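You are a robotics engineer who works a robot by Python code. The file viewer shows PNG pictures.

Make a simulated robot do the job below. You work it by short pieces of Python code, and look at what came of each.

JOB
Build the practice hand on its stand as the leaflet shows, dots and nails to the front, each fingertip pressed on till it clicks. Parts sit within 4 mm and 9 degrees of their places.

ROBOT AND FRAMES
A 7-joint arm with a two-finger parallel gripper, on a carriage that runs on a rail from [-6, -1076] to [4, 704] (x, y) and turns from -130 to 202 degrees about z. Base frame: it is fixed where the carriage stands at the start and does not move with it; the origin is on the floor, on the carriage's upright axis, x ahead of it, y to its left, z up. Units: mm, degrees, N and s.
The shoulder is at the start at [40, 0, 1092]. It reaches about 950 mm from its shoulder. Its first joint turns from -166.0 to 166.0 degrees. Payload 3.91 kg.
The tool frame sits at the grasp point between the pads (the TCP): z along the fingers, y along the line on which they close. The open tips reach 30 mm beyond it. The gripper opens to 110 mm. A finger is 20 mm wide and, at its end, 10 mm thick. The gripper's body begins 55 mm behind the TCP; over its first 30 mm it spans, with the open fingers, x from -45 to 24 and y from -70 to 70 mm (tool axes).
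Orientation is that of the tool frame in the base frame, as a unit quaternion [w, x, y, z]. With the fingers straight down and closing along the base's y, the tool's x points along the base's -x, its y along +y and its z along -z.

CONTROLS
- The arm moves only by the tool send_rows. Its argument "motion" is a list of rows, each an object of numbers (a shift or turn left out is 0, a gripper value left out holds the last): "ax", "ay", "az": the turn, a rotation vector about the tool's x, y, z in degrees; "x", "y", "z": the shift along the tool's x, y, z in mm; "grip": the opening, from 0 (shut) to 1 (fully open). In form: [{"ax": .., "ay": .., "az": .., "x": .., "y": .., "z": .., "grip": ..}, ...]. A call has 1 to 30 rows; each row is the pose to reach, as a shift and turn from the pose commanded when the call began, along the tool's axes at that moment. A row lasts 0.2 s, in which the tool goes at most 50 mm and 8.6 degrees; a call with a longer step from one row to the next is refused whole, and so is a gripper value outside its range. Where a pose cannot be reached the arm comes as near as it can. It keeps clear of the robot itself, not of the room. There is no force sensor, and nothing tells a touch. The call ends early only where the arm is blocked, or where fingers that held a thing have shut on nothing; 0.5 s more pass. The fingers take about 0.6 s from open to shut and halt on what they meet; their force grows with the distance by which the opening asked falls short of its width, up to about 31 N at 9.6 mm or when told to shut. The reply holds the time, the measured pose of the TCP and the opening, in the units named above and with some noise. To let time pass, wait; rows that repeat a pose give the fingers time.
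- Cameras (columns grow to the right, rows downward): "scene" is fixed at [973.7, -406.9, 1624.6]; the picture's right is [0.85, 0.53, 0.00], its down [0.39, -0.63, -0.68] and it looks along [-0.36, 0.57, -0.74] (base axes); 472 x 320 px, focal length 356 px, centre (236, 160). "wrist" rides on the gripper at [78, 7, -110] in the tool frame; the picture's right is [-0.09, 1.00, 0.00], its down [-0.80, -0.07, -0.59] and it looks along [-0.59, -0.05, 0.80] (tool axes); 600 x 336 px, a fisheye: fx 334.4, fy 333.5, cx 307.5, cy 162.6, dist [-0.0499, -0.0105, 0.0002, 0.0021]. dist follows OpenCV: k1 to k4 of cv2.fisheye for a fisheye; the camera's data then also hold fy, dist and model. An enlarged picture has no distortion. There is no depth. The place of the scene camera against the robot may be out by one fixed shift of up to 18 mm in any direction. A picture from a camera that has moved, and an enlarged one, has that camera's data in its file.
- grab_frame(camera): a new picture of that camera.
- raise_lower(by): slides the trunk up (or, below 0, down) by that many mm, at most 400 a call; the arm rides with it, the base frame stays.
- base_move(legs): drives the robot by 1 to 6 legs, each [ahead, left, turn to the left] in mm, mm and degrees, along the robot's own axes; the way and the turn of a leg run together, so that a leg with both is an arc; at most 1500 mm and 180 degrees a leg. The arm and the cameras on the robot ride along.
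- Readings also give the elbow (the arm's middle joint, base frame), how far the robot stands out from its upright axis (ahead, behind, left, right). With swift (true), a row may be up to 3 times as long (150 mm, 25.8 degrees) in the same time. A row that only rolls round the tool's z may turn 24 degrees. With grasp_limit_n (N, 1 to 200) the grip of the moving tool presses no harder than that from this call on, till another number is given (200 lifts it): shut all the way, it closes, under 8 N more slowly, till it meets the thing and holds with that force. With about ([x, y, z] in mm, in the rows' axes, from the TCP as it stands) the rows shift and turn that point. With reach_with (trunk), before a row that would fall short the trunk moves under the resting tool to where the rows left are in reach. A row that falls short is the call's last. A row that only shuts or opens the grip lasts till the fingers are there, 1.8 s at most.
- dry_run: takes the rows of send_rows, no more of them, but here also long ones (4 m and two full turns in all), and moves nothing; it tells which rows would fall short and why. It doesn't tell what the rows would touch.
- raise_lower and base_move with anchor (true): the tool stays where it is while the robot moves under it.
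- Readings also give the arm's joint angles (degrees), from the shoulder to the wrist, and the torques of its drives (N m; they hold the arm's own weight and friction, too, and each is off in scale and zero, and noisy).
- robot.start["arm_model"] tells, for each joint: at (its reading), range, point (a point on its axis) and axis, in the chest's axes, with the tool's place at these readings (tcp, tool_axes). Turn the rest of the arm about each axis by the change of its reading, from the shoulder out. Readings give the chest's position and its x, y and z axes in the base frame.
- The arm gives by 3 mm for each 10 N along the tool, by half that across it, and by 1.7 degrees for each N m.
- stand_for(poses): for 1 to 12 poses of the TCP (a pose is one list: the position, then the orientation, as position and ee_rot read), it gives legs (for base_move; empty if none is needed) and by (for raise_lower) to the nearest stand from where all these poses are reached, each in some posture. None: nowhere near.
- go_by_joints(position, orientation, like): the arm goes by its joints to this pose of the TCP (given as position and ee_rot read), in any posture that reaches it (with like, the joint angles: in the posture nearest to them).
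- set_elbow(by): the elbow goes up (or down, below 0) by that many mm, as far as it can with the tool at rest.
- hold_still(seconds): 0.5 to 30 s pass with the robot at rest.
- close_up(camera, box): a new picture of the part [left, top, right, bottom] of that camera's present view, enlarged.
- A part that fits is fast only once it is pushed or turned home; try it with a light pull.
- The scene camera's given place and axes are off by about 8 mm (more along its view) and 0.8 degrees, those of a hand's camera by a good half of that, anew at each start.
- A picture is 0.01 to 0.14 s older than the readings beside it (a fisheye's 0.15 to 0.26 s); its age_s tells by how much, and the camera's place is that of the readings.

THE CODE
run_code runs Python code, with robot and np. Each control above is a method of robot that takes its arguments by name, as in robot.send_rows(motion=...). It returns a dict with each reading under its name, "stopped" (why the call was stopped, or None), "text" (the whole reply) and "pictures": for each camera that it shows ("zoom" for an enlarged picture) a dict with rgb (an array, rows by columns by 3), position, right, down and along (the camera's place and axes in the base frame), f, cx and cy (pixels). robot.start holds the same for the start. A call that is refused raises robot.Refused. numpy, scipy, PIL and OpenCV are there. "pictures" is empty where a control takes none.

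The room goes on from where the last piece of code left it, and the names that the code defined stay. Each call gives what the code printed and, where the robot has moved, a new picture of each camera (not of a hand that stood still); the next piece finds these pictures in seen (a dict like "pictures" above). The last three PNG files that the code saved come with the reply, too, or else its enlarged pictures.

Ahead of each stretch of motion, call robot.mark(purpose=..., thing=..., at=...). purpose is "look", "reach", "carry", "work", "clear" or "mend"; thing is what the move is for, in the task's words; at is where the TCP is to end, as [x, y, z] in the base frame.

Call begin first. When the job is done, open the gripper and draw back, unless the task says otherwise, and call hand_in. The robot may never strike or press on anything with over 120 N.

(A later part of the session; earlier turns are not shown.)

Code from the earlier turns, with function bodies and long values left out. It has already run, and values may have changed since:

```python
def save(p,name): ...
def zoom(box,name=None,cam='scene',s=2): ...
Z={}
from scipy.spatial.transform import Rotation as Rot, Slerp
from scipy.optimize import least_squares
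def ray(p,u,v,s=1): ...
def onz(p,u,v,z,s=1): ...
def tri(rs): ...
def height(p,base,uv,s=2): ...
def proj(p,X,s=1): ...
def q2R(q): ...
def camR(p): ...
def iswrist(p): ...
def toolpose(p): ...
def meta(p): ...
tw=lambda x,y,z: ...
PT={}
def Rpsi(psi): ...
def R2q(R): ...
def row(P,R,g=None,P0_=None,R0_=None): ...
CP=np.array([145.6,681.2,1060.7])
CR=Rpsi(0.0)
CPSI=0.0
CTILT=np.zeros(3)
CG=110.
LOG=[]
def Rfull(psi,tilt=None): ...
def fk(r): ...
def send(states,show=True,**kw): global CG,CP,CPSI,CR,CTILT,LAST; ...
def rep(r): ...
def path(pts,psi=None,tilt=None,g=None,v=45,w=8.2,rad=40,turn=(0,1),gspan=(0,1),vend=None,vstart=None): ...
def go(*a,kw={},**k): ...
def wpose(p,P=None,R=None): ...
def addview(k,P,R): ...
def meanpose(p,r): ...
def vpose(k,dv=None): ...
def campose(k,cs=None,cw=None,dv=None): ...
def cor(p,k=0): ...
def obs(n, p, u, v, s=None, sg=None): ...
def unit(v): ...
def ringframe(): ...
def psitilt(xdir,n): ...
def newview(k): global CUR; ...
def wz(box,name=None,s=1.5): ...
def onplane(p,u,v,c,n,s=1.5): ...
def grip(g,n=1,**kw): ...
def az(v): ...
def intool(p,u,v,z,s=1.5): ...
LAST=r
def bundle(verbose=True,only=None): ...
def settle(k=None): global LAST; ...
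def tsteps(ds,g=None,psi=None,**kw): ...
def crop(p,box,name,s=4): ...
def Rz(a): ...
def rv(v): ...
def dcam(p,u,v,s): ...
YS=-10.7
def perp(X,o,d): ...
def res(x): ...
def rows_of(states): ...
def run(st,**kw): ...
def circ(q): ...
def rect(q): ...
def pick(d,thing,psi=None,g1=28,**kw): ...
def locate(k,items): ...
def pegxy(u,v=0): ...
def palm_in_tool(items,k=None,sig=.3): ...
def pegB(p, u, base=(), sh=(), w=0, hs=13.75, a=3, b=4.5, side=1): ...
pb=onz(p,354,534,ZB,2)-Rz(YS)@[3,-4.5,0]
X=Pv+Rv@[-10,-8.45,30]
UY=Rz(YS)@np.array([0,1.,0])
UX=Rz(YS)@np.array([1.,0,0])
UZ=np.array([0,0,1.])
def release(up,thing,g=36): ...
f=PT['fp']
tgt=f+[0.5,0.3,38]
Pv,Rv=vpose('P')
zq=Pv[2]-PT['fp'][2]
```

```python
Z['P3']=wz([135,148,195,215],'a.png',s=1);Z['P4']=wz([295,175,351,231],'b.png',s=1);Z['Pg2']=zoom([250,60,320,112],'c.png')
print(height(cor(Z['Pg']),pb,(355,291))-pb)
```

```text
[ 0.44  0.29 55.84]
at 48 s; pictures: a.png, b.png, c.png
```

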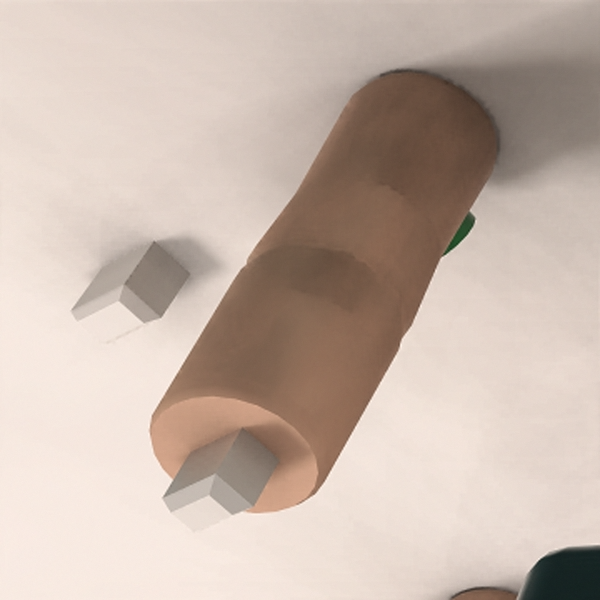

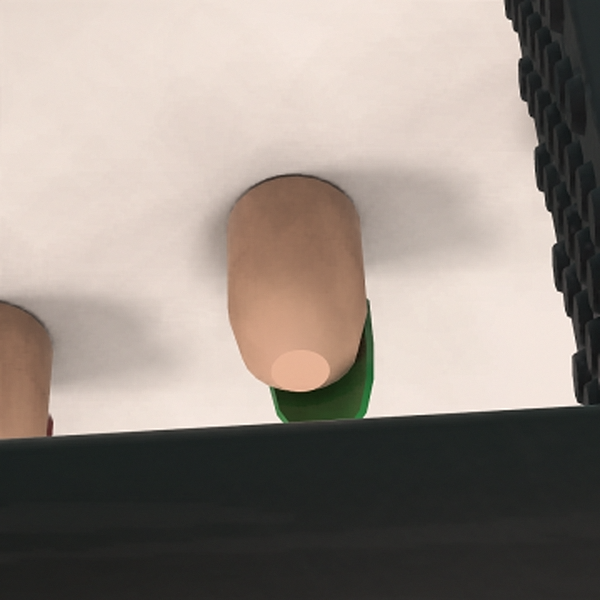

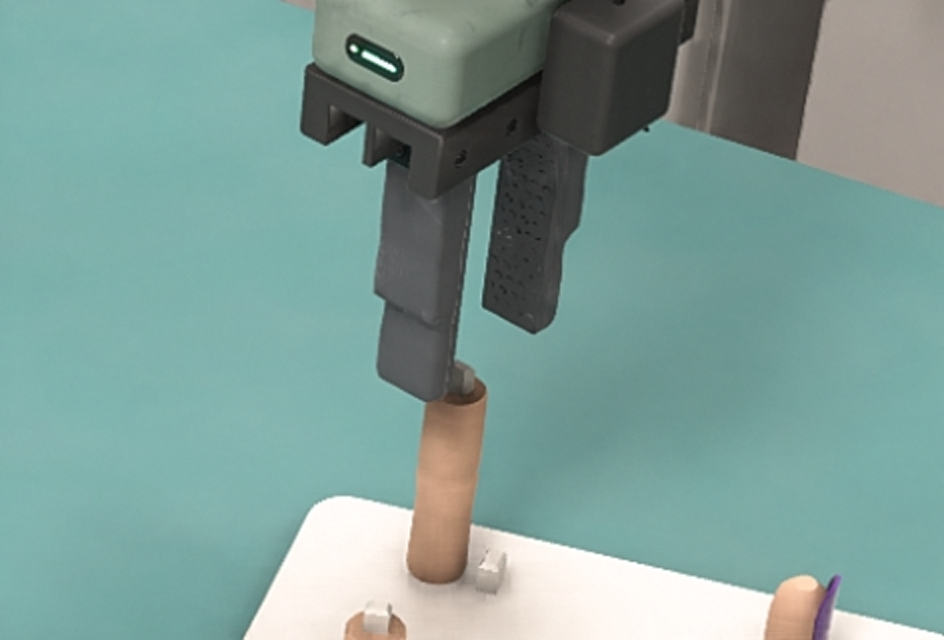

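```python
obs('fp',Z['P1'],493,596);obs('fb',Z['P2'],231,448,1);obs('fg',Z['P3'],202,513,1);obs('tg',Z['P4'],300,370,1)
obs(('P',(10,17.9,30)),Z['Pg2'],483,307,sg=.6);obs(('P',(-10,17.9,30)),Z['Pg2'],534,334,sg=.6);obs(('N',(-10,-8.45,30)),Z['Ng'],279,376,sg=.5)
for n_,a_,b_ in [('pg3a',(531,322),(438,313)),('pg2a',(443,401),(471,729)),('pg3b',(569,295),(421,128)),('pg2b',(480,372),(458,574))]: obs(n_,Z['Pg'],*a_);obs(n_,Z['N2'],*b_)
obs('fy',Z['M1'],416,668)
bundle(only=['f','t','postT','pg'])
post=np.mean([PT[k] for k in PT if k[:5]=='postT'],0)
Pv,Rv=vpose('P');q=Rv.T@(PT['fp']-Pv);print(q)
for zb in (805,806,807,808): print(zb,'bottom-top',circ([onz(cor(Z['P1']),*uv,zb,1.5)-PT['fp'] for uv in [(371,160),(390,112),(430,79),(480,67),(535,80),(575,115),(592,152)]]),circ([onz(cor(Z['L1']),*uv,zb,1.5)-PT['fy'] for uv in [(347,232),(375,183),(420,154),(465,146),(520,159),(565,195),(585,235)]]))
```

```text
scene [5.75 8.46 6.22 0.63 0.8  0.93] +- [1.56 1.69 1.42 0.09 0.08 0.06]
wrist [-1.32 -1.96  4.53 -0.   -0.16 -0.09] +- [0.34 0.41 0.31 0.14 0.11 0.08] chi2 110.9
 view F [-0.55 -0.01 -0.27  0.    0.02  0.  ] true-cmd [-0.02  0.11 -0.4 ]
 view As [-0.45 -0.12  0.07  0.    0.01  0.02] true-cmd [ 0.93 -2.01  0.51]
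 view Bs [-0.08 -0.47 -0.21 -0.01 -0.   -0.  ] true-cmd [-1.48 -1.7   0.06]
 view Ds [-0.21  0.49  0.3   0.    0.    0.01] true-cmd [-1.08 -1.01  0.07]
 view G [ 0.2  -0.45 -0.19  0.01  0.03 -0.01] true-cmd [-0.4   0.06  1.24]
 view H [ 0.28 -0.15  0.55 -0.04 -0.1  -0.  ] true-cmd [ 0.53 -2.25 -0.25]
 view L [ 0.13  0.59 -0.25  0.06 -0.01  0.04] true-cmd [-0.59  0.13 -0.05]
 view M [ 0.66  0.31 -0.14 -0.    0.   -0.  ] true-cmd [-0.63 -0.53  1.66]
 view N [ 0.36  0.57  0.2   0.01 -0.01 -0.02] true-cmd [ 1.75 -1.4   0.26]
 view P [-0.62 -0.87  0.11  0.   -0.01 -0.06] true-cmd [ 2.24 -1.88 -0.23]
fixed [0.36, 0.36, 0.28, 0.27, 1.2, 1.15, 0.4, 0.48, 0.38, 0.83, 0.42, 1.07, 1.04, 0.69, 0.56, 0.44, 0.66, 1.16, 0.4, 0.4]
fb [613.79 489.51 848.85] [0.14, 0.07, 0.09]
fg [639.87 428.13 870.12] [0.18, 0.16, 0.03, 0.11]
fp [600.23 562.59 879.38] [0.47, 0.15, 0.2]
fr [691.06 450.9  853.74] [0.56, 0.18]
fy [647.22 383.11 862.48] [0.38, 0.02, 0.38, 0.08]
pg2a [691.53  65.96 962.01] [0.06, 0.02]
pg2b [693.28  74.73 961.87] [0.22, 0.07]
pg3a [695.87  88.38 962.66] [0.26, 0.08]
pg3b [697.62  97.14 962.29] [0.36, 0.12]
postT++ [696.29  90.2  863.4 ] [0.08, 0.03, 0.05, 0.08, 0.02, 0.06]
postT+- [693.39  75.48 863.24] [0.14, 0.05, 0.12, 0.12]
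postT-+ [687.41  91.81 863.6 ] [0.07, 0.03, 0.05, 0.04, 0.08, 0.03]
postT-- [684.61  77.11 863.34] [0.34, 0.08, 0.07, 0.04]
tb [718.76 389.75 832.79] [0.23, 0.26, 0.05, 0.24]
tg [713.34 532.85 833.54] [0.17, 0.07, 0.11]
tp [706.12 577.97 833.74] [0.1, 0.03]
tr [721.   487.81 833.26] [0.07, 0.02]
traypeg2 [625.27 518.55 816.55] [0.18, 0.06]
ty [728.18 442.5  833.17] [0.49, 0.16, 0.12]
[ 2.94  2.19 38.41]
805 bottom-top (array([ 1.87, -0.14]), 8.91) (array([ 0.23, -1.54]), 9.07)
806 bottom-top (array([ 1.54, -0.04]), 8.86) (array([ 0.2 , -1.14]), 9.03)
807 bottom-top (array([1.2 , 0.06]), 8.82) (array([ 0.16, -0.74]), 8.98)
808 bottom-top (array([0.87, 0.16]), 8.78) (array([ 0.13, -0.34]), 8.94)
at 48 s; pictures: none, as the robot has not moved
```

```python
r=pick([2.8,2.3,57.4],'finger with the purple dot',psi=CPSI+0.3,g1=30)
newview('Q');Z['Q1']=wz([255,75,380,205],'a.png')
assert 15<r['grip_width']<19
def pegxy(u,v=0): return np.array([690.9,83.6])+(Rz(YS)@[v,u,0])[:2]
ZB=946.0;ZP=ZB+15.6
tgt=np.r_[pegxy(-11.5)+[-1.3,-0.5],ZP+3.5+55]
robot.mark(purpose='carry',thing='finger with the purple dot',at=[tgt[0],tgt[1],ZB+55])
r=run(path([CP+[0,0,125],np.r_[pegxy(100),tgt[2]+14],tgt+[0,0,12],tgt],psi=-100.6,turn=(.15,.88),rad=[55,60,12],vstart=5,vend=3))
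settle('R');Z['R1']=wz([255,75,380,205],'b.png');Z['Rg']=zoom([205,150,265,195],'c.png');Z['R2']=wz([262,0,358,96],'d.png')
```

```text
t 49.6 cmd [598.28 564.48 860.61] -13.7 read-cmd [-0.58 -2.28 -0.41] [0.13 0.1  0.03] fk-cmd [-0.33 -0.48 -0.01] w 16.2  
   q [-30.6, 53.2, -10.9, 82.1, 12.4, 46.0, 29.0] tq [-0.32, -19.76, -1.81, -8.6, 0.14, 0.02, 0.2] chest [2.0, 319.5, 1092.0]
view Q cam-cmd [ 0.36 -2.14  0.05] [ 0.05  0.17 -0.13]
t 53.7 cmd [ 687.46   71.8  1020.1 ] -100.6 read-cmd [-1.16 -2.7   0.8 ] [ 0.07 -0.09 -0.27] fk-cmd [-0.44 -1.46 -0.2 ] w 16.2  
   q [8.9, 58.0, -31.0, 49.3, 26.6, 78.2, 68.3] tq [0.11, -21.32, -4.05, -10.2, 0.24, 0.13, 0.3] chest [1.0, 319.8, 1092.4]
t 54.2 cmd [ 687.46   71.8  1020.1 ] -100.6 read-cmd [-0.66 -3.    0.7 ] [ 0.07 -0.09 -0.27] fk-cmd [ 0.4  -1.3  -0.25] w 16.2  
   q [8.9, 58.1, -31.0, 49.1, 26.6, 78.2, 68.3] tq [-0.07, -21.6, -4.22, -9.8, 0.2, 0.04, 0.24] chest [1.2, 319.8, 1092.4]
view R cam-cmd [ 0.42 -4.15 -0.29] [ 0.13 -0.08 -0.26]
at 54 s; pictures: scene, wrist, b.png, c.png, d.png
```

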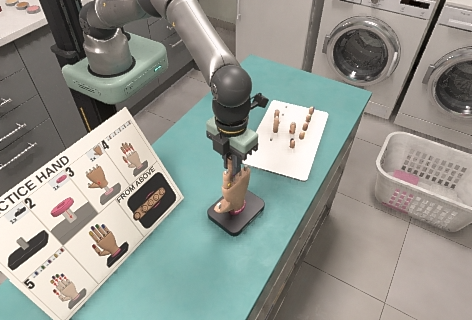

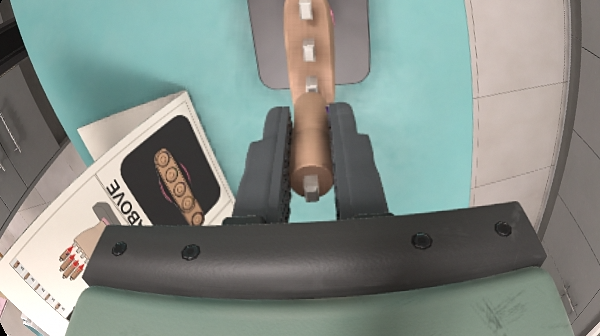

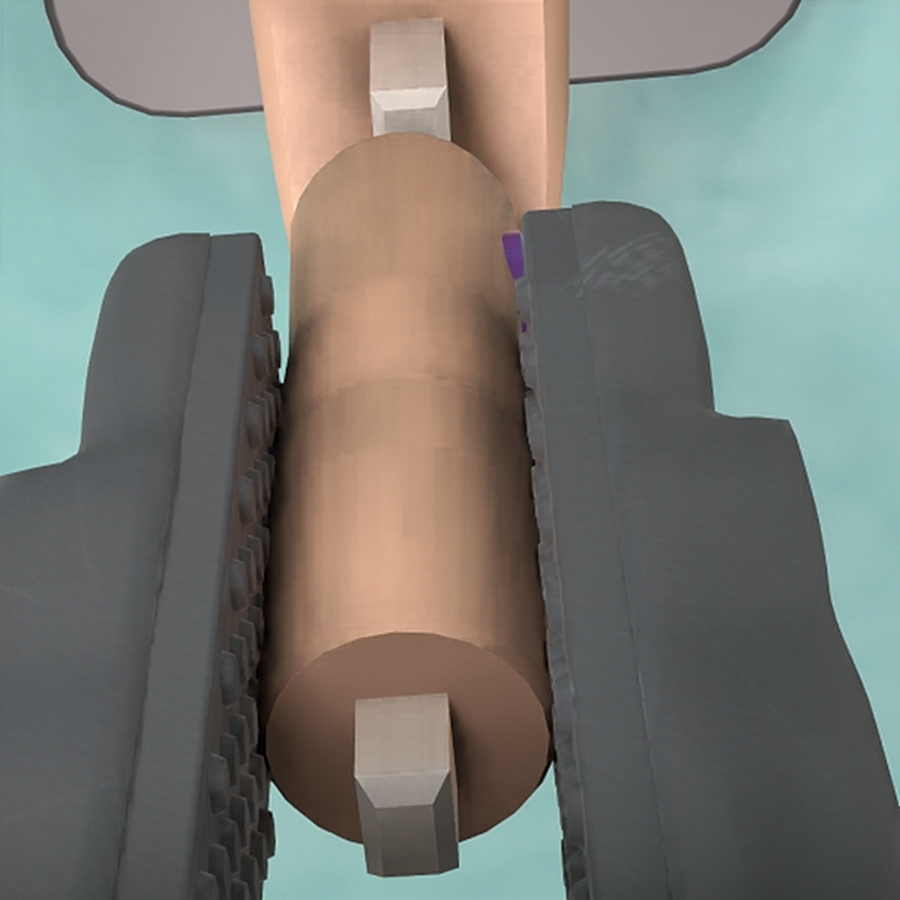

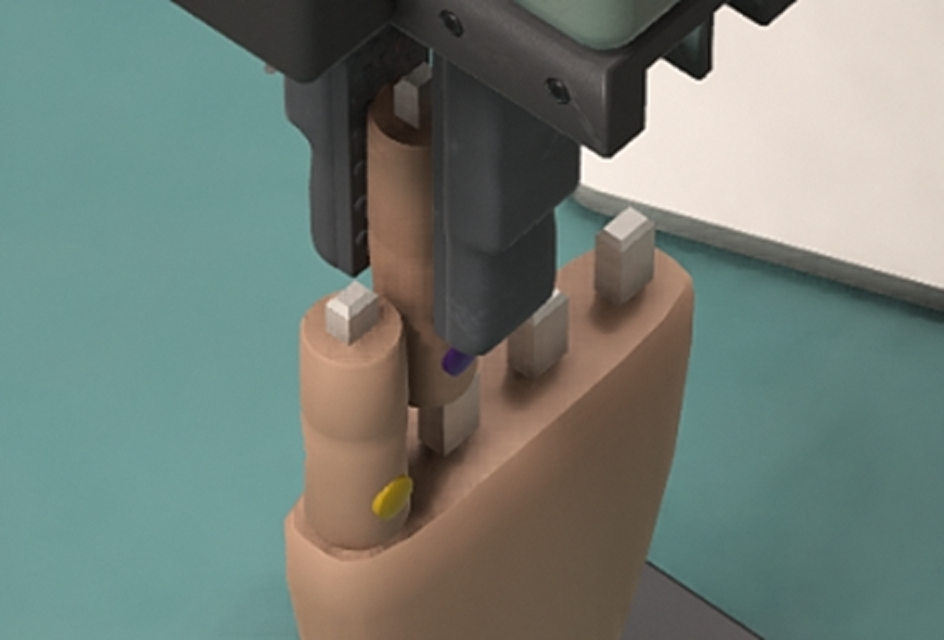

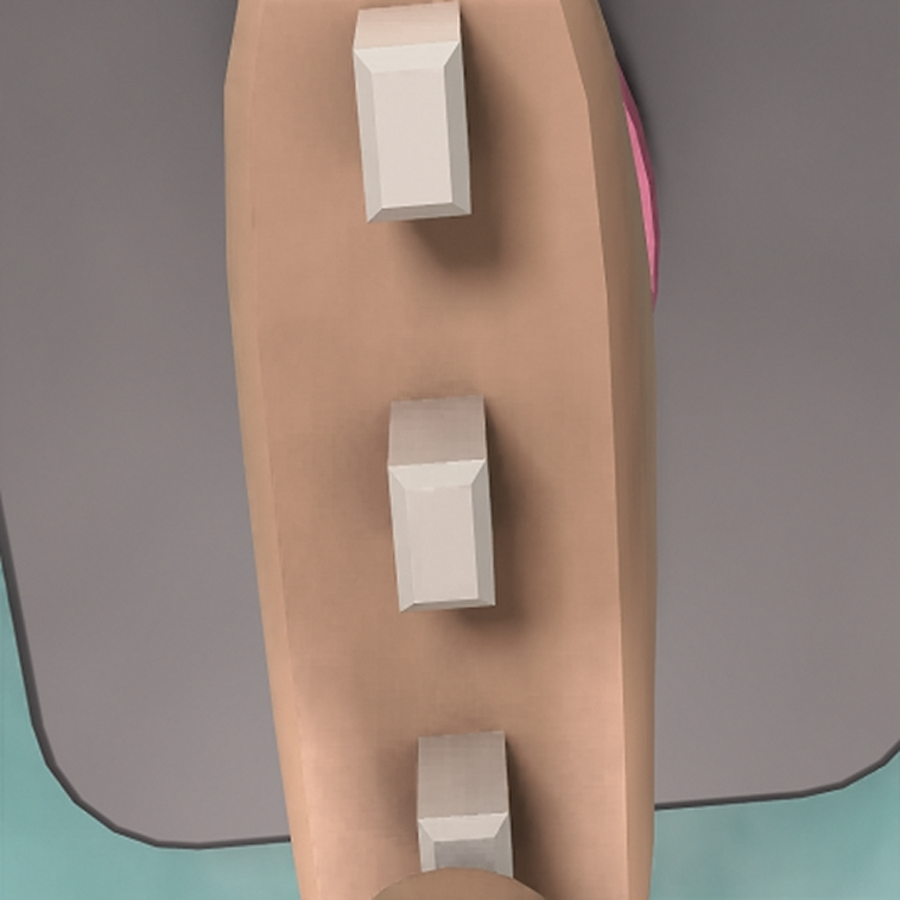

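```python
c,R=palm_in_tool(pegB(Z['O1'],-11.5,[],[(346,54),(443,47),(450,181),(358,188)]),'O')
print('ref: seated peg base',c+R@[0,-34.5,0],'circle at foot-2',circ([intool(Z['N1'],*uv,(c+R@[0,-34.5,0])[2]-2) for uv in [(303,335),(322,285),(362,250),(415,236),(470,248),(510,278),(535,330)]]))
c,R=palm_in_tool(pegB(Z['R2'],34.5,[(357,8),(459,1)],[(353,49),(460,41),(471,213),(366,222)])+pegB(Z['R2'],11.5,[(391,401),(483,395)],[(387,465),(487,458),(495,604),(400,612)])+pegB(Z['R2'],-11.5,[(419,737),(504,730)],[(417,818),(509,812)]))
print('peg top',c+R@[0,-11.5,15.6],'base',c+R@[0,-11.5,0],'axis',R[:,2],'yaw',az(R[:,1]))
zq=vpose('Q')[0][2];zb=zq-806.3;print('foot z',zb)
print('finger top',rect([intool(Z['R1'],*uv,zq-PT['fp'][2]+1.7) for uv in [(355,777),(451,770),(459,868),(367,874)]]))
print('finger bottom',circ([intool(Z['R1'],*uv,zb-2) for uv in [(293,215),(312,175),(350,144),(400,132),(452,142),(492,172),(514,212)]]))
```

```text
palm vs expected [-1.71 -0.61 -0.77] rot [ 0.01 -0.05  0.92] maxres 0.14 sd [0.28 0.13 0.69 0.3  0.29 0.48]
ref: seated peg base [ 0.34  0.28 47.11] circle at foot-2 (array([0.9 , 0.09]), 8.75)
palm vs expected [-2.46  0.76 -0.23] rot [-0.06  0.47  0.73] maxres 0.09 sd [0.09 0.04 0.25 0.17 0.17 0.08]
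peg top [ 1.56  1.15 58.58] base [ 1.66  1.15 74.18] axis [-0.01  0.   -1.  ] yaw 0.5669011253404294
foot z 54.12816537601145
finger top (array([ -1.79,  -0.06, -17.25]), np.float64(6.94), np.float64(5.0), np.float64(-0.0))
finger bottom (array([-2.64,  0.  ]), 8.82)
at 54 s; pictures: none, as the robot has not moved
```

```python
r=tsteps([[3.5,1.0,0.8],[4.35,1.2,2.2]],psi=CPSI-0.4)
settle('S');Z['Sg']=zoom([205,150,265,195],'c.png');Z['S2']=wz([255,0,365,115],'d.png')
```

```text
t 54.8 cmd [ 689.44   75.85 1017.9 ] -101.0 read-cmd [-1.64 -1.35  0.7 ] [ 0.07 -0.09  0.13] fk-cmd [-0.03  0.4   0.04] w 16.2  
   q [8.4, 58.1, -30.9, 49.4, 26.6, 78.0, 68.8] tq [-0.34, -21.81, -4.54, -9.76, 0.15, -0.04, 0.2] chest [1.1, 319.9, 1092.4]
t 55.3 cmd [ 689.44   75.85 1017.9 ] -101.0 read-cmd [-1.54 -1.65  0.9 ] [ 0.07 -0.09  0.13] fk-cmd [-0.03  0.4   0.04] w 16.2  
   q [8.4, 58.1, -30.9, 49.4, 26.6, 78.0, 68.8] tq [-0.18, -21.38, -4.05, -9.84, 0.21, 0.03, 0.21] chest [1.2, 319.8, 1092.4]
view S cam-cmd [-0.28 -0.39  0.87] [ 0.08 -0.04  0.18]
at 55 s; pictures: scene, wrist, c.png, d.png
```

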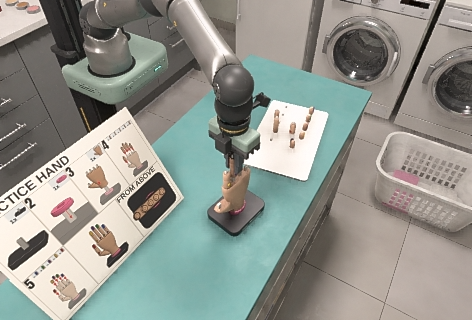

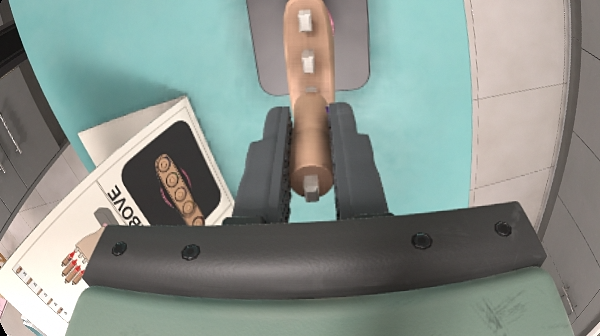

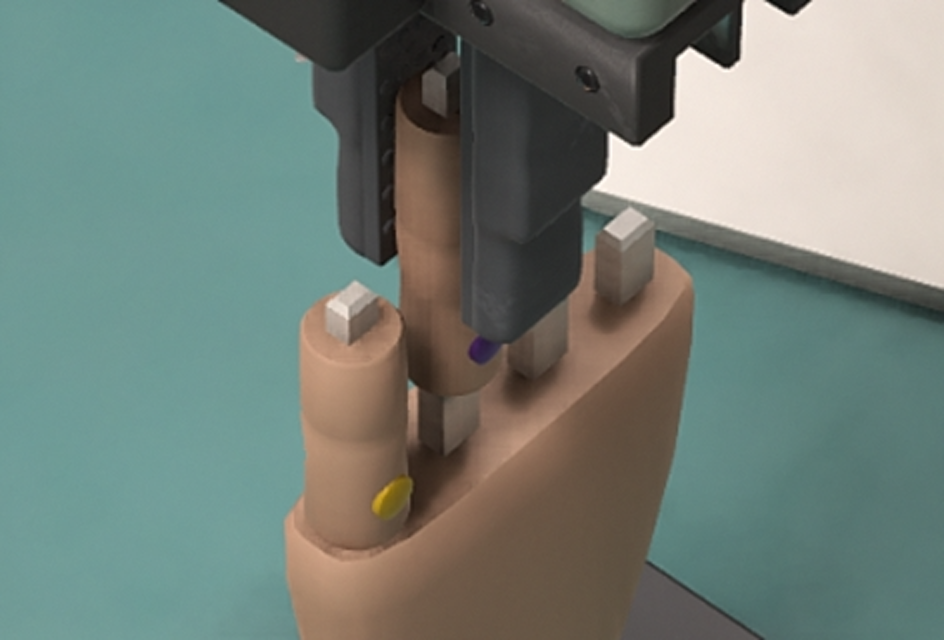

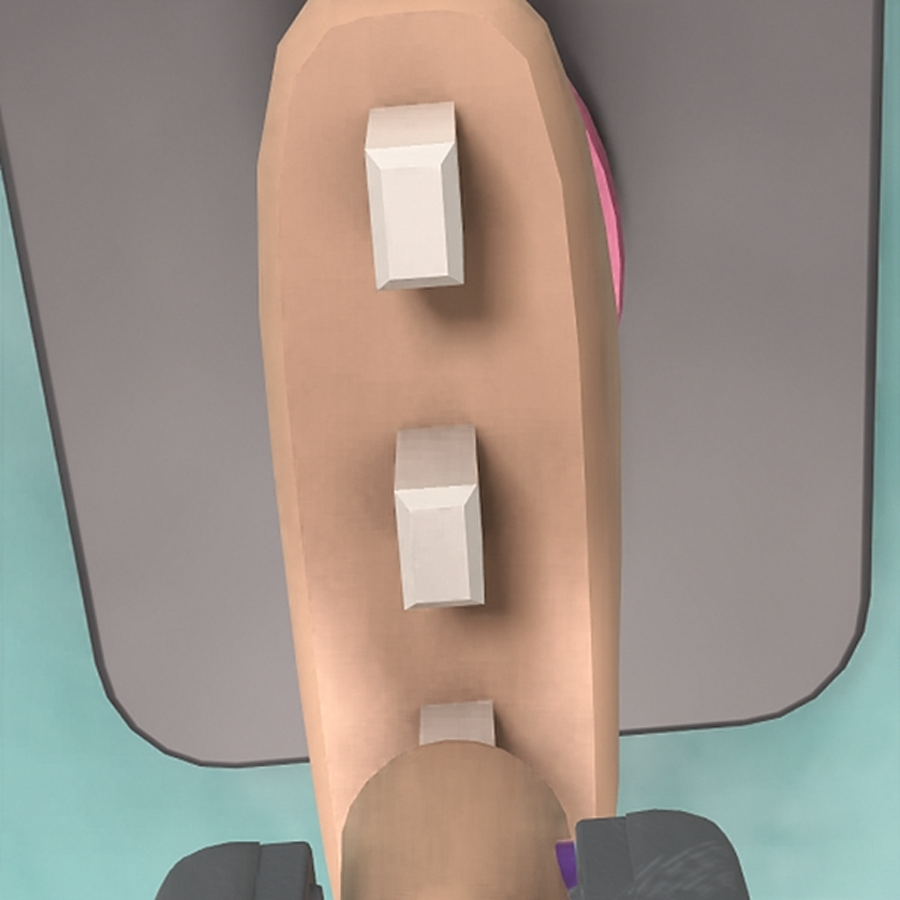

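```python
c,R=palm_in_tool(pegB(Z['S2'],34.5,[(370,108),(454,101)],[(365,149),(456,142),(464,283),(376,291)])+pegB(Z['S2'],11.5,[(397,431),(474,424)],[(394,491),(478,484),(485,603),(404,610)])+pegB(Z['S2'],-11.5,[(420,706),(493,700)]))
print('peg top',c+R@[0,-11.5,15.6],'base',c+R@[0,-11.5,0],'axis',R[:,2],'yaw',az(R[:,1]))
def scirc(p,pts,z,r):
    q=np.array([onz(cor(p),*uv,z,2) for uv in pts])[:,:2];s_=least_squares(lambda x:np.linalg.norm(q-x,axis=1)-r,q.mean(0)+[-3,5]);return s_.x,np.abs(s_.fun).max()
p1=onz(cor(Z['Ng']),354,534,ZB,2)-Rz(YS)@[3,-4.5,0];p2=onz(cor(Z['Sg']),444,455,ZB,2)-Rz(YS)@[3,-4.5,0]
ref,e=scirc(Z['Pg'],[(307,510),(318,534),(338,545),(360,547),(385,541),(404,524)],ZB+1,8.8);print('ref',ref-p1[:2],e)
for gap in (17,18,19):
    x_,e=scirc(Z['Sg'],[(401,362),(411,383),(430,394),(452,396),(477,391),(496,375)],ZB+1+gap,8.8);print(gap,'scene peg-finger',CR.T@np.r_[p2[:2]-x_+ref-p1[:2],0],e)
```

```text
palm vs expected [-1.74 -0.07 -0.5 ] rot [-0.01  0.5   0.76] maxres 0.11 sd [0.11 0.05 0.3  0.18 0.16 0.1 ]
peg top [-4.41  0.43 56.79] base [-4.29  0.42 72.39] axis [-0.01  0.   -1.  ] yaw 0.6104565732838628
ref [ 0.01 -0.29] 0.16537767937129288
17 scene peg-finger [-1.61  0.52  0.  ] 0.2649862468871973
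18 scene peg-finger [-0.99 -0.05  0.  ] 0.2728935095671705
19 scene peg-finger [-0.37 -0.62  0.  ] 0.280768087327095
at 55 s; pictures: none, as the robot has not moved
```

```python
def zerr(r): return ((r['position'][2]-CP[2])+(fk(r)[0][2]+1092-CP[2]))/2
def insert(dx,dy,gap,depth,over,thing,psi=None,probe=4.5):
    """gap: free way to the peg's top; depth: peg length"""
    robot.mark(purpose='work',thing=thing,at=list(CP+CR@np.array([dx,dy,gap+depth])))
    t0=np.array(LAST['joint torques']);e0=zerr(LAST)
    r=tsteps([[dx,dy,z] for z in (gap*.3,gap,gap+1.5,gap+3,gap+probe)],psi=psi)
    dt=np.array(r['joint torques'])-t0;print('probe: z lag',round(zerr(r)-e0,2),'dtq',dt[[1,3]])
    if zerr(r)-e0>2.3 or dt[1]+dt[3]>4.5: print('BLOCKED');return False
    rest=depth-probe
    tsteps([[0,0,z] for z in (rest*.35,rest*.7,rest,rest+over)]);return True
ok=insert(-1.3,0.35,2.2,15.6,3,'finger with the purple dot')
settle('T');Z['Tg']=zoom([205,150,265,195],'c.png');Z['T2']=wz([255,0,365,125],'d.png')
```

```text
t 56.6 cmd [ 689.54   74.51 1011.2 ] -101.0 read-cmd [-0.64 -2.81  5.  ] [-0.1  -0.23 -0.03] fk-cmd [ 0.91 -1.86  4.27] w 16.2  
   q [8.7, 58.5, -30.9, 49.0, 26.6, 77.7, 69.0] tq [-0.73, -16.76, -2.99, -5.51, 0.43, -0.28, 0.25] chest [0.6, 320.0, 1092.5]
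probe: z lag 4.17 dtq [4.62 4.33]
BLOCKED
t 57.1 cmd [ 689.54   74.51 1011.2 ] -101.0 read-cmd [-0.64 -2.71  5.  ] [-0.02 -0.16 -0.12] fk-cmd [ 0.91 -1.86  4.27] w 16.2  
   q [8.7, 58.5, -30.9, 49.0, 26.6, 77.7, 69.1] tq [-0.3, -16.75, -2.44, -6.04, 0.36, -0.19, 0.21] chest [0.6, 320.0, 1092.4]
view T cam-cmd [ 1.28 -2.35  4.22] [-0.1  -0.29 -0.21]
at 57 s; pictures: scene, wrist, c.png, d.png
```

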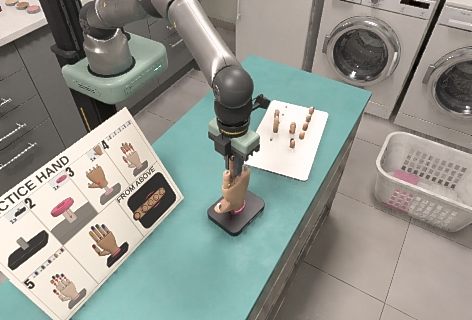

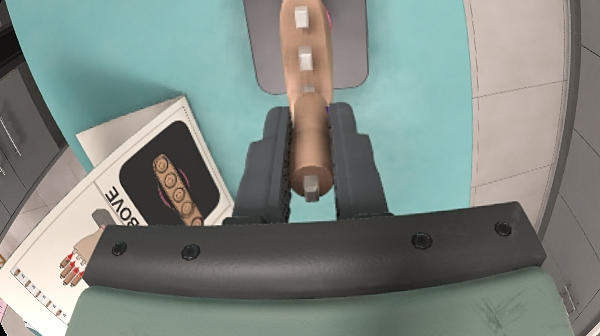

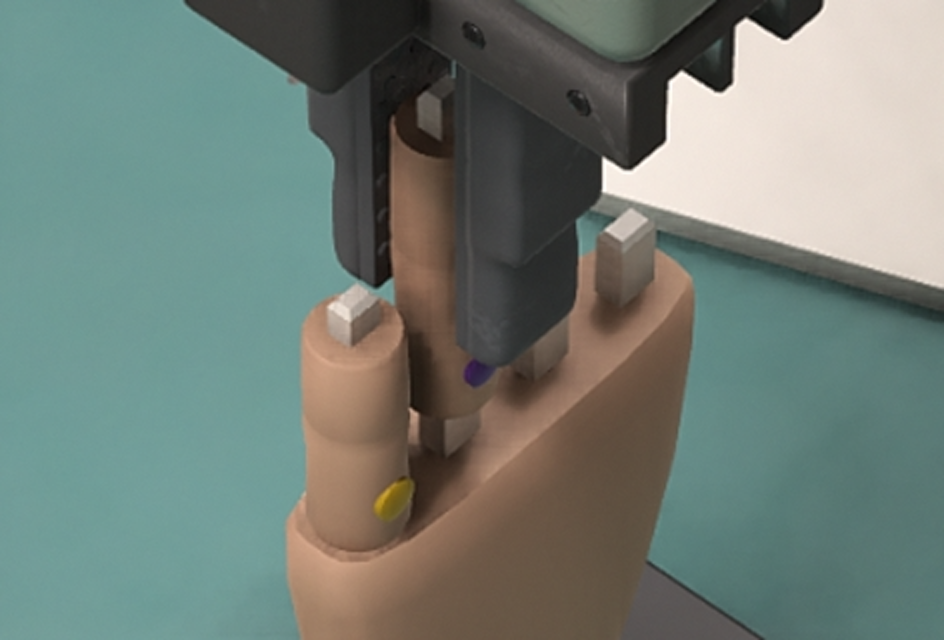

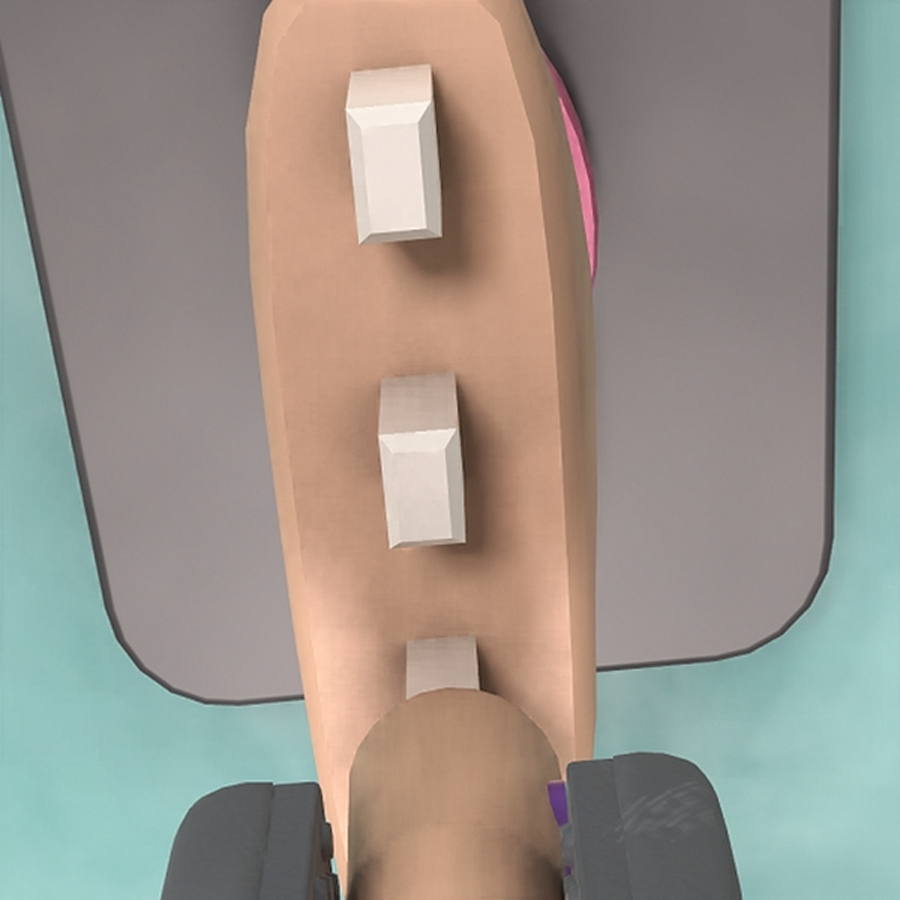

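```python
c,R=palm_in_tool(pegB(Z['T2'],34.5,[(351,72),(431,64)],[(345,109),(433,102),(442,236),(359,244)])+pegB(Z['T2'],11.5,[(381,379),(455,372)],[(378,435),(457,428),(466,542),(389,549)])+pegB(Z['T2'],-11.5,[(407,640),(476,635)]))
print('peg top',c+R@[0,-11.5,15.6],'base',c+R@[0,-11.5,0],'axis',R[:,2],'yaw',az(R[:,1]))
for gap in (15,15.6,16.2):
    x_,e=scirc(Z['Tg'],[(397,382),(407,404),(427,415),(450,418),(474,413),(492,398)],ZB+1+gap,8.8);print(gap,'scene peg-finger',CR.T@np.r_[p2[:2]-x_+ref-p1[:2],0],e)
# joint-level errors of all stops
def jac(r):
    J=[];P,R=fk(r)
    for i in range(7):
        r2={'joint angles':np.array(r['joint angles'])+np.eye(7)[i]*.01};P2,R2=fk(r2);J.append(np.r_[P2-P,np.degrees(Rot.from_matrix(R2@R.T).as_rotvec())]/.01)
    return np.array(J).T
prev=None
for P,R_,r_ in LOG:
    Pf,Rf=fk(r_);print(P,'d',None if prev is None else np.round(P-prev),'fk',Pf+[2.3,320,1092]-P,np.degrees(Rot.from_matrix(Rf@R_.T).as_rotvec()),'rd',np.array(r_['position'])-P,r_['chest position'],r_['chest axes'][1][0]);prev=P
```

```text
palm vs expected [-1.8   0.89  0.16] rot [0.02 0.59 0.59] maxres 0.14 sd [0.1  0.05 0.3  0.18 0.16 0.1 ]
peg top [-1.85 -0.58 54.48] base [-1.69 -0.65 70.08] axis [-0.01  0.   -1.  ] yaw 0.12081973760183921
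15 scene peg-finger [ 1.05 -1.14  0.  ] 0.16178674641052915
15.6 scene peg-finger [ 1.42 -1.48  0.  ] 0.16669522643297263
16.2 scene peg-finger [ 1.79 -1.82  0.  ] 0.1715916655260603
[565. 490. 975.] d None fk [ 0.87 -0.82  0.47] [0.   0.23 0.04] rd [ 1.4 -1.9  0.4] [2.0, 320.5, 1092.6] 0.0015
[757.38 242.1  894.17] d [ 192. -248.  -81.] fk [-0.67 -0.25  0.64] [ 0.05  0.04 -0.06] rd [-0.68 -1.4  -0.27] [2.1, 320.4, 1092.6] 0.0016
[754.73 255.39 836.74] d [ -3.  13. -57.] fk [ 0.54  1.13 -0.85] [ 0.08  0.16 -0.12] rd [ 0.77  0.81 -0.24] [2.1, 320.4, 1092.6] 0.0016
[699.27 121.75 911.  ] d [ -55. -134.   74.] fk [-0.85  0.92 -0.69] [-0.1  -0.29  0.23] rd [-0.87 -1.95  0.1 ] [2.2, 320.5, 1092.6] 0.0015
[691.62  84.47 899.  ] d [ -8. -37. -12.] fk [ 0.21  0.7  -0.41] [0.18 0.04 0.01] rd [-0.12 -0.37  0.4 ] [2.1, 320.3, 1092.6] 0.0015
[690.5   83.73 853.  ] d [ -1.  -1. -46.] fk [1.27 1.12 0.97] [ 0.16 -0.17 -0.1 ] rd [-1.    0.47  2.3 ] [1.8, 320.5, 1092.7] 0.0016
[690.5   83.73 853.  ] d [0. 0. 0.] fk [0.94 1.25 0.91] [ 0.02 -0.02  0.01] rd [-0.9   0.37  2.1 ] [1.9, 320.5, 1092.6] 0.0016
[526.2 133.  972. ] d [-164.   49.  119.] fk [ 1.18 -1.01  0.06] [ 0.06 -0.07  0.09] rd [ 0.8 -3.1 -1.2] [0.8, 319.7, 1090.9] 0.0016
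[525.46 134.85 910.  ] d [ -1.   2. -62.] fk [-0.43 -2.4   0.3 ] [ 0.07  0.19 -0.02] rd [-0.26 -3.15 -0.5 ] [0.8, 319.7, 1090.9] 0.0016
[690.66  84.75 981.19] d [165. -50.  71.] fk [ 0.57 -1.54  1.53] [-0.01 -0.04  0.22] rd [ 0.44 -3.35  1.51] [1.0, 319.7, 1091.3] 0.0016
[689.86  84.75 941.19] d [ -1.   0. -40.] fk [ 1.79 -0.81  4.26] [-0.05  0.11  0.16] rd [-1.16 -2.35  4.61] [0.6, 320.1, 1092.1] 0.0016
[689.86  84.75 935.19] d [ 0.  0. -6.] fk [ 2.37 -1.23  9.44] [-0.1   0.29  0.13] rd [-0.96 -2.25 10.61] [0.3, 320.1, 1092.4] 0.0016
[689.86  84.75 945.19] d [ 0.  0. 10.] fk [ 2.25 -0.17  0.94] [ 0.19 -0.06  0.13] rd [ 2.04 -2.85  0.51] [2.0, 319.5, 1092.1] 0.0015
[647.19 383.98 899.21] d [-43. 299. -46.] fk [0.23 0.68 0.21] [-0.1   0.19 -0.27] rd [-0.69 -1.18  1.09] [1.8, 319.5, 1092.4] 0.0016
[648.03 383.   852.21] d [  1.  -1. -47.] fk [-0.72  0.49  1.98] [-0.11  0.25  0.19] rd [-0.93 -0.7   1.99] [2.0, 319.5, 1092.3] 0.0016
[ 683.95   50.55 1013.4 ] d [  36. -332.  161.] fk [1.29 0.03 0.  ] [-0.17  0.07 -0.13] rd [ 1.15 -3.25 -0.8 ] [2.1, 319.5, 1092.3] 0.0015
[683.01  49.36 990.4 ] d [ -1.  -1. -23.] fk [ 1.1  -0.32  3.47] [-0.28 -0.07 -0.16] rd [-0.31 -0.86  3.6 ] [1.6, 319.5, 1092.4] 0.0016
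[683.01  49.36 993.4 ] d [0. 0. 3.] fk [ 2.01  0.06 -0.91] [ 0.08  0.2  -0.18] rd [ 1.69 -1.36 -0.3 ] [2.0, 319.6, 1092.2] 0.0015
[600.44 561.58 918.01] d [-83. 512. -75.] fk [ 2.19 -0.09  0.72] [-0.02  0.18  0.09] rd [ 2.26 -1.48 -0.01] [1.9, 319.5, 1092.0] 0.0016
[598.28 564.48 860.61] d [ -2.   3. -57.] fk [-0.33 -0.48 -0.01] [0.12 0.19 0.02] rd [-0.58 -2.28 -0.41] [2.0, 319.5, 1092.0] 0.0016
[ 687.46   71.8  1020.1 ] d [  89. -493.  159.] fk [-0.44 -1.46 -0.2 ] [ 0.12  0.   -0.12] rd [-1.16 -2.7   0.8 ] [1.0, 319.8, 1092.4] 0.0016
[ 689.44   75.85 1017.9 ] d [ 2.  4. -2.] fk [-0.03  0.4   0.04] [0.15 0.   0.28] rd [-1.64 -1.35  0.7 ] [1.1, 319.9, 1092.4] 0.0016
[ 689.54   74.51 1011.2 ] d [ 0. -1. -7.] fk [ 0.91 -1.86  4.27] [-0.11 -0.18 -0.04] rd [-0.64 -2.81  5.  ] [0.6, 320.0, 1092.5] 0.0015
at 57 s; pictures: none, as the robot has not moved
```

```python
Q=np.array([r_['joint angles'] for _,_,r_ in LOG])
idx=[0,1,2,3,4,7,8,9,13,14,15,18,19,20,21]
steps=np.linspace(0.13,0.45,12000)
for j in range(7):
    a=np.abs(np.exp(2j*np.pi*Q[idx,j][None]/steps[:,None]).mean(1));k=np.argsort(-a)[:1];print(j,np.round(steps[k],4).tolist(),a[k])
E=[]
for i in idx:
    P,R_,r_=LOG[i];Pf,Rf=fk(r_);E.append(np.r_[Pf+[2.3,320,1092]-P,np.degrees(Rot.from_matrix(Rf@R_.T).as_rotvec())])
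E=np.array(E);print(E.mean(0),E.std(0));print(np.corrcoef(E.T))
```

```text
0 [0.4349] [0.61]
1 [0.2563] [0.68]
2 [0.4258] [0.64]
3 [0.3522] [0.63]
4 [0.3407] [0.6]
5 [0.1661] [0.59]
6 [0.2568] [0.7]
[ 0.24 -0.25  0.25  0.02  0.08  0.03] [0.84 0.99 0.73 0.1  0.14 0.15]
[[ 1.   -0.02  0.02 -0.17  0.19 -0.09]
 [-0.02  1.   -0.3  -0.22 -0.07 -0.01]
 [ 0.02 -0.3   1.   -0.34  0.35  0.34]
 [-0.17 -0.22 -0.34  1.   -0.02  0.08]
 [ 0.19 -0.07  0.35 -0.02  1.   -0.39]
 [-0.09 -0.01  0.34  0.08 -0.39  1.  ]]
at 57 s; pictures: none, as the robot has not moved
```

```python
def seat(aim,zc,depth,over,thing,psi=None,t0=None,purpose='work',a=0.9):
    """aim: commanded xy; zc: TCP height at first touch; slight circling while the chamfer enters"""
    psi=CPSI if psi is None else psi
    robot.mark(purpose=purpose,thing=thing,at=[aim[0],aim[1],zc-depth])
    t0=np.array(LAST['joint torques']) if t0 is None else np.array(t0)
    seq=[(0,0,0.0),(a,a,-1.6),(-a,a,-2.2),(-a,-a,-2.6),(a,-a,-3.0),(a*.6,a*.6,-3.5),(0,0,-4.8)]
    r=send([(np.r_[aim,zc+z]+UY*u+UX*v,psi,CTILT,CG) for u,v,z in seq])
    dt=np.array(r['joint torques'])-t0;print('probe: z lag',round(zerr(r),2),'dtq',dt[[1,3]])
    if zerr(r)>2.9: print('BLOCKED');return False
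    rest=depth-4.8
    send([(CP-[0,0,z],psi,CTILT,CG) for z in ((rest*.35,rest*.7,rest,rest+over) if rest>6 else (rest,rest+over*.5,rest+over))]);return True
def aimxy(u,off,psi,bias=(0.45,0)): return pegxy(u)-np.array(bias)-(Rpsi(psi)@np.r_[off,0])[:2]
aim=aimxy(-11.5,[-3.25,0],CPSI,(0.2,0));print(aim,CP)
ok=seat(aim,ZP+54.3,15.6,3,'finger with the purple dot',t0=[0,-21.6,0,-9.8,0,0,0],purpose='mend')
Z['Ug']=zoom([205,150,265,195],'c.png')
```

```text
[689.18  75.49] [ 689.54   74.51 1011.2 ]
t 58.9 cmd [ 689.18   75.49 1011.1 ] -101.0 read-cmd [ 0.82 -1.99  0.2 ] [ 0.07 -0.09 -0.28] fk-cmd [ 1.07 -0.34 -0.97] w 16.2  
   q [8.4, 58.6, -30.8, 49.7, 26.6, 77.1, 69.2] tq [0.24, -21.6, -4.3, -10.28, 0.26, 0.0, 0.26] chest [1.2, 319.8, 1092.4]
probe: z lag -0.39 dtq [ 0.   -0.48]
t 59.9 cmd [689.18  75.49 997.3 ] -101.0 read-cmd [-0.18 -1.79  2.8 ] [ 0.07 -0.09 -0.28] fk-cmd [ 0.44 -1.56  1.43] w 16.2  
   q [8.4, 59.1, -30.6, 50.6, 26.7, 75.8, 68.9] tq [-0.34, -16.95, -2.59, -5.95, 0.3, -0.23, 0.18] chest [0.7, 319.9, 1092.5]
at 60 s; pictures: scene, wrist, c.png
```

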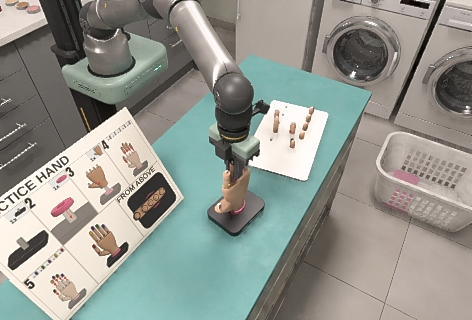

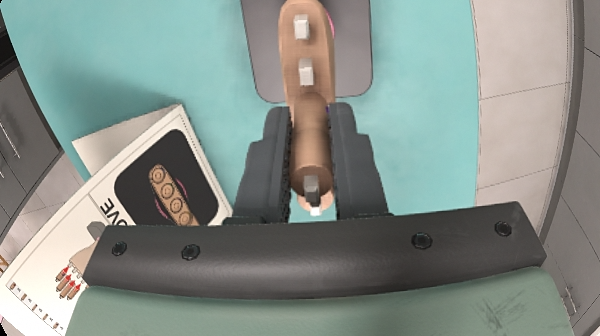

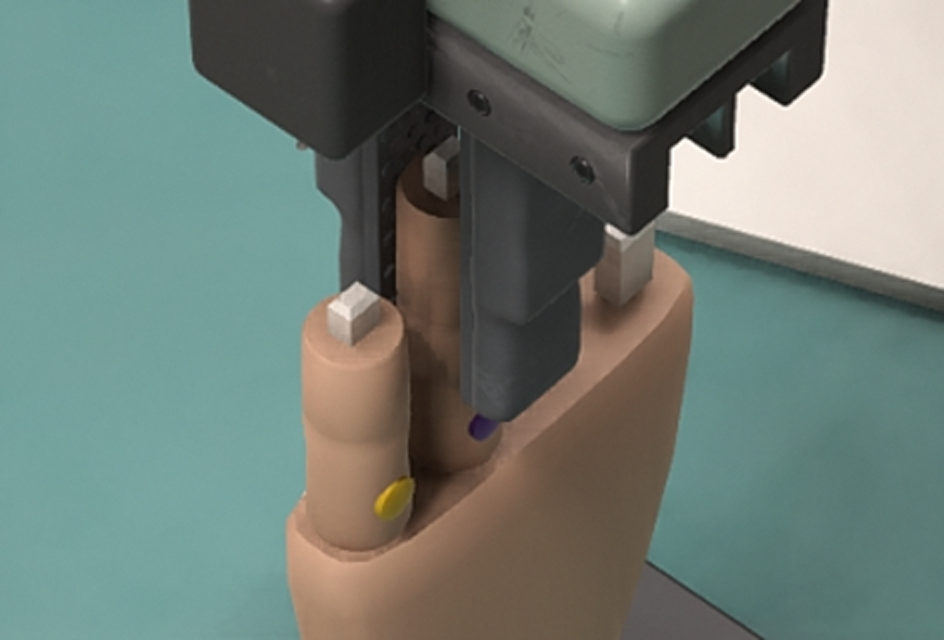

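```python
release(2.5,'finger with the purple dot')
f=PT['fg'];tgt=f+[-0.1,0.6,-17]
robot.mark(purpose='reach',thing='finger with the green dot',at=list(tgt))
st=path([CP+UZ*52+UY*30,tgt+[5,-50,145],tgt+[0,0,85],tgt],psi=-80.8,g=32,turn=(.15,.7),gspan=(.5,.8),rad=[30,50,28],vstart=8,vend=2);st.append(st[-1][:3]+(0,))
r=run(st)
newview('U');Z['U1']=wz([255,75,380,205],'a.png');Z['Ug']=zoom([205,145,265,195],'b.png')
```

```text
t 64.3 cmd [639.77 428.73 853.12] -80.8 read-cmd [-1.37 -2.63 -0.92] [ 0.09 -0.07 -0.12] fk-cmd [-1.03 -1.78 -1.34] w 16.7  
   q [-24.9, 55.9, -23.3, 82.3, 26.4, 47.3, 73.7] tq [-0.23, -19.44, -4.13, -8.71, 0.18, 0.16, 0.24] chest [1.2, 319.8, 1092.0]
view U cam-cmd [-1.25 -1.94 -1.01] [-0.09  0.14 -0.21]
at 64 s; pictures: scene, wrist, a.png, b.png
```

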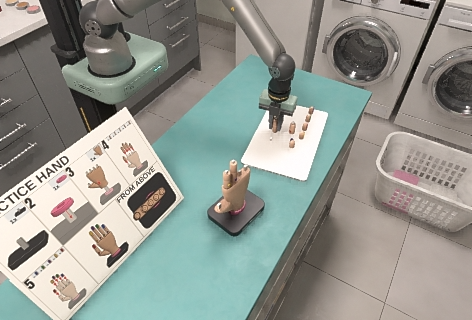

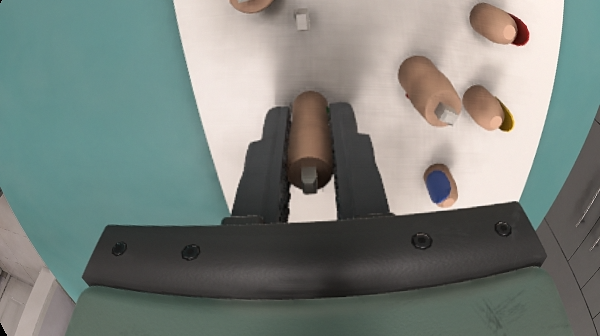

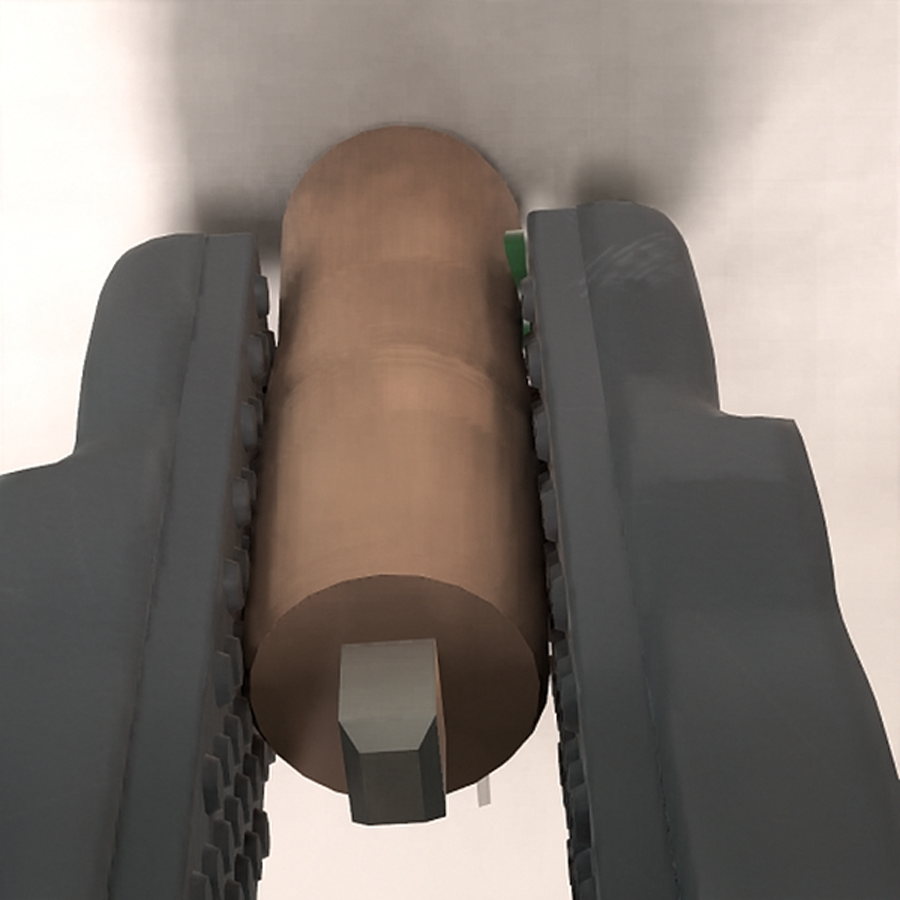

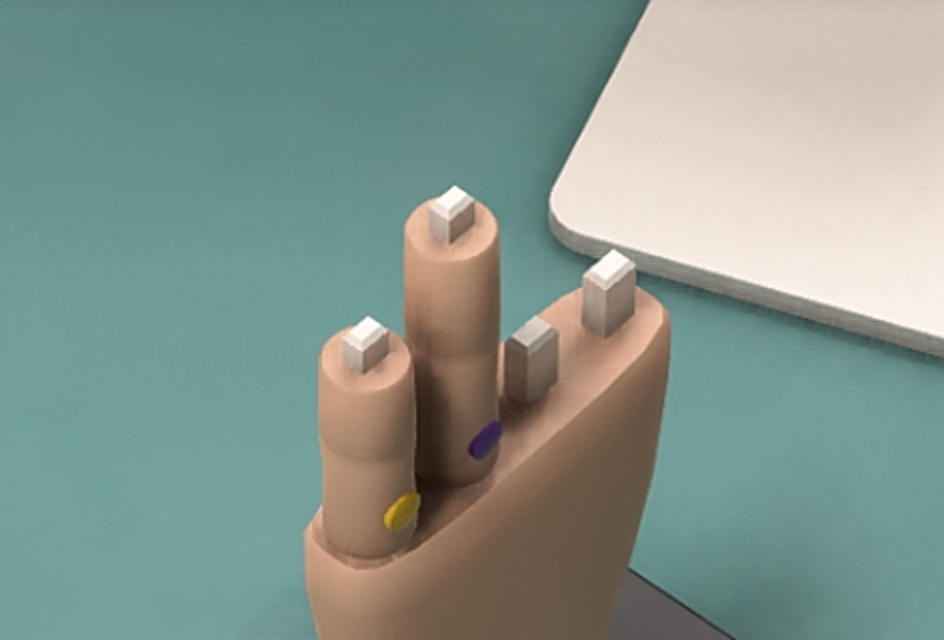

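```python
Z['U2']=wz([418,82,474,138],'a.png',s=1);Z['U3']=wz([460,80,520,138],'e.png',s=1);Z['U4']=wz([468,0,532,50],'f.png',s=1)
zq=vpose('U')[0][2];zb=zq-806.3;print('foot z',zb)
print('finger top',rect([intool(Z['U1'],*uv,zq-PT['fg'][2]+1.7) for uv in [(338,725),(437,718),(446,817),(352,823)]]))
cb=circ([intool(Z['U1'],*uv,zb-2) for uv in [(283,218),(303,173),(343,139),(397,125),(452,135),(497,168),(520,210)]]);print(cb)
aim=aimxy(11.5,[cb[0][0]-.56,0],-101,(0.3,0));tgt=np.r_[aim,ZP+zb+3.5]
robot.mark(purpose='carry',thing='finger with the green dot',at=[tgt[0],tgt[1],ZB+zb])
r=run(path([CP+[0,0,75],np.r_[pegxy(110),tgt[2]+16],tgt+[0,0,12],tgt],psi=-101,turn=(.15,.85),rad=[45,60,12],vstart=4,vend=3))
settle('V');Z['V1']=wz([255,75,380,205],'b.png');Z['Vg']=zoom([205,145,265,195],'c.png');Z['V2']=wz([255,15,365,125],'d.png')
```

```text
foot z 45.85619346072167
finger top (array([  1.  ,  -0.61, -16.26]), np.float64(6.84), np.float64(5.1), np.float64(-0.3))
(array([1.51, 0.19]), 8.94)
t 67.3 cmd [ 692.55   93.96 1010.96] -101.0 read-cmd [ 3.35 -1.66  0.04] [ 0.16 -0.02 -0.03] fk-cmd [ 3.68 -0.92 -0.92] w 16.7  
   q [7.0, 58.6, -30.5, 49.6, 26.4, 77.3, 70.6] tq [-0.72, -21.9, -4.28, -9.58, 0.15, -0.12, 0.18] chest [1.1, 319.8, 1092.6]
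t 67.8 cmd [ 692.55   93.96 1010.96] -101.0 read-cmd [ 3.45 -1.16  0.34] [ 0.09  0.07 -0.03] fk-cmd [4.21 0.21 0.26] w 16.7  
   q [6.9, 58.5, -30.5, 49.6, 26.4, 77.3, 70.6] tq [0.02, -21.55, -4.15, -10.03, 0.17, 0.04, 0.18] chest [1.2, 319.8, 1092.6]
view V cam-cmd [ 3.46 -2.18 -1.02] [0.01 0.13 0.02]
at 68 s; pictures: scene, wrist, b.png, c.png, d.png
```

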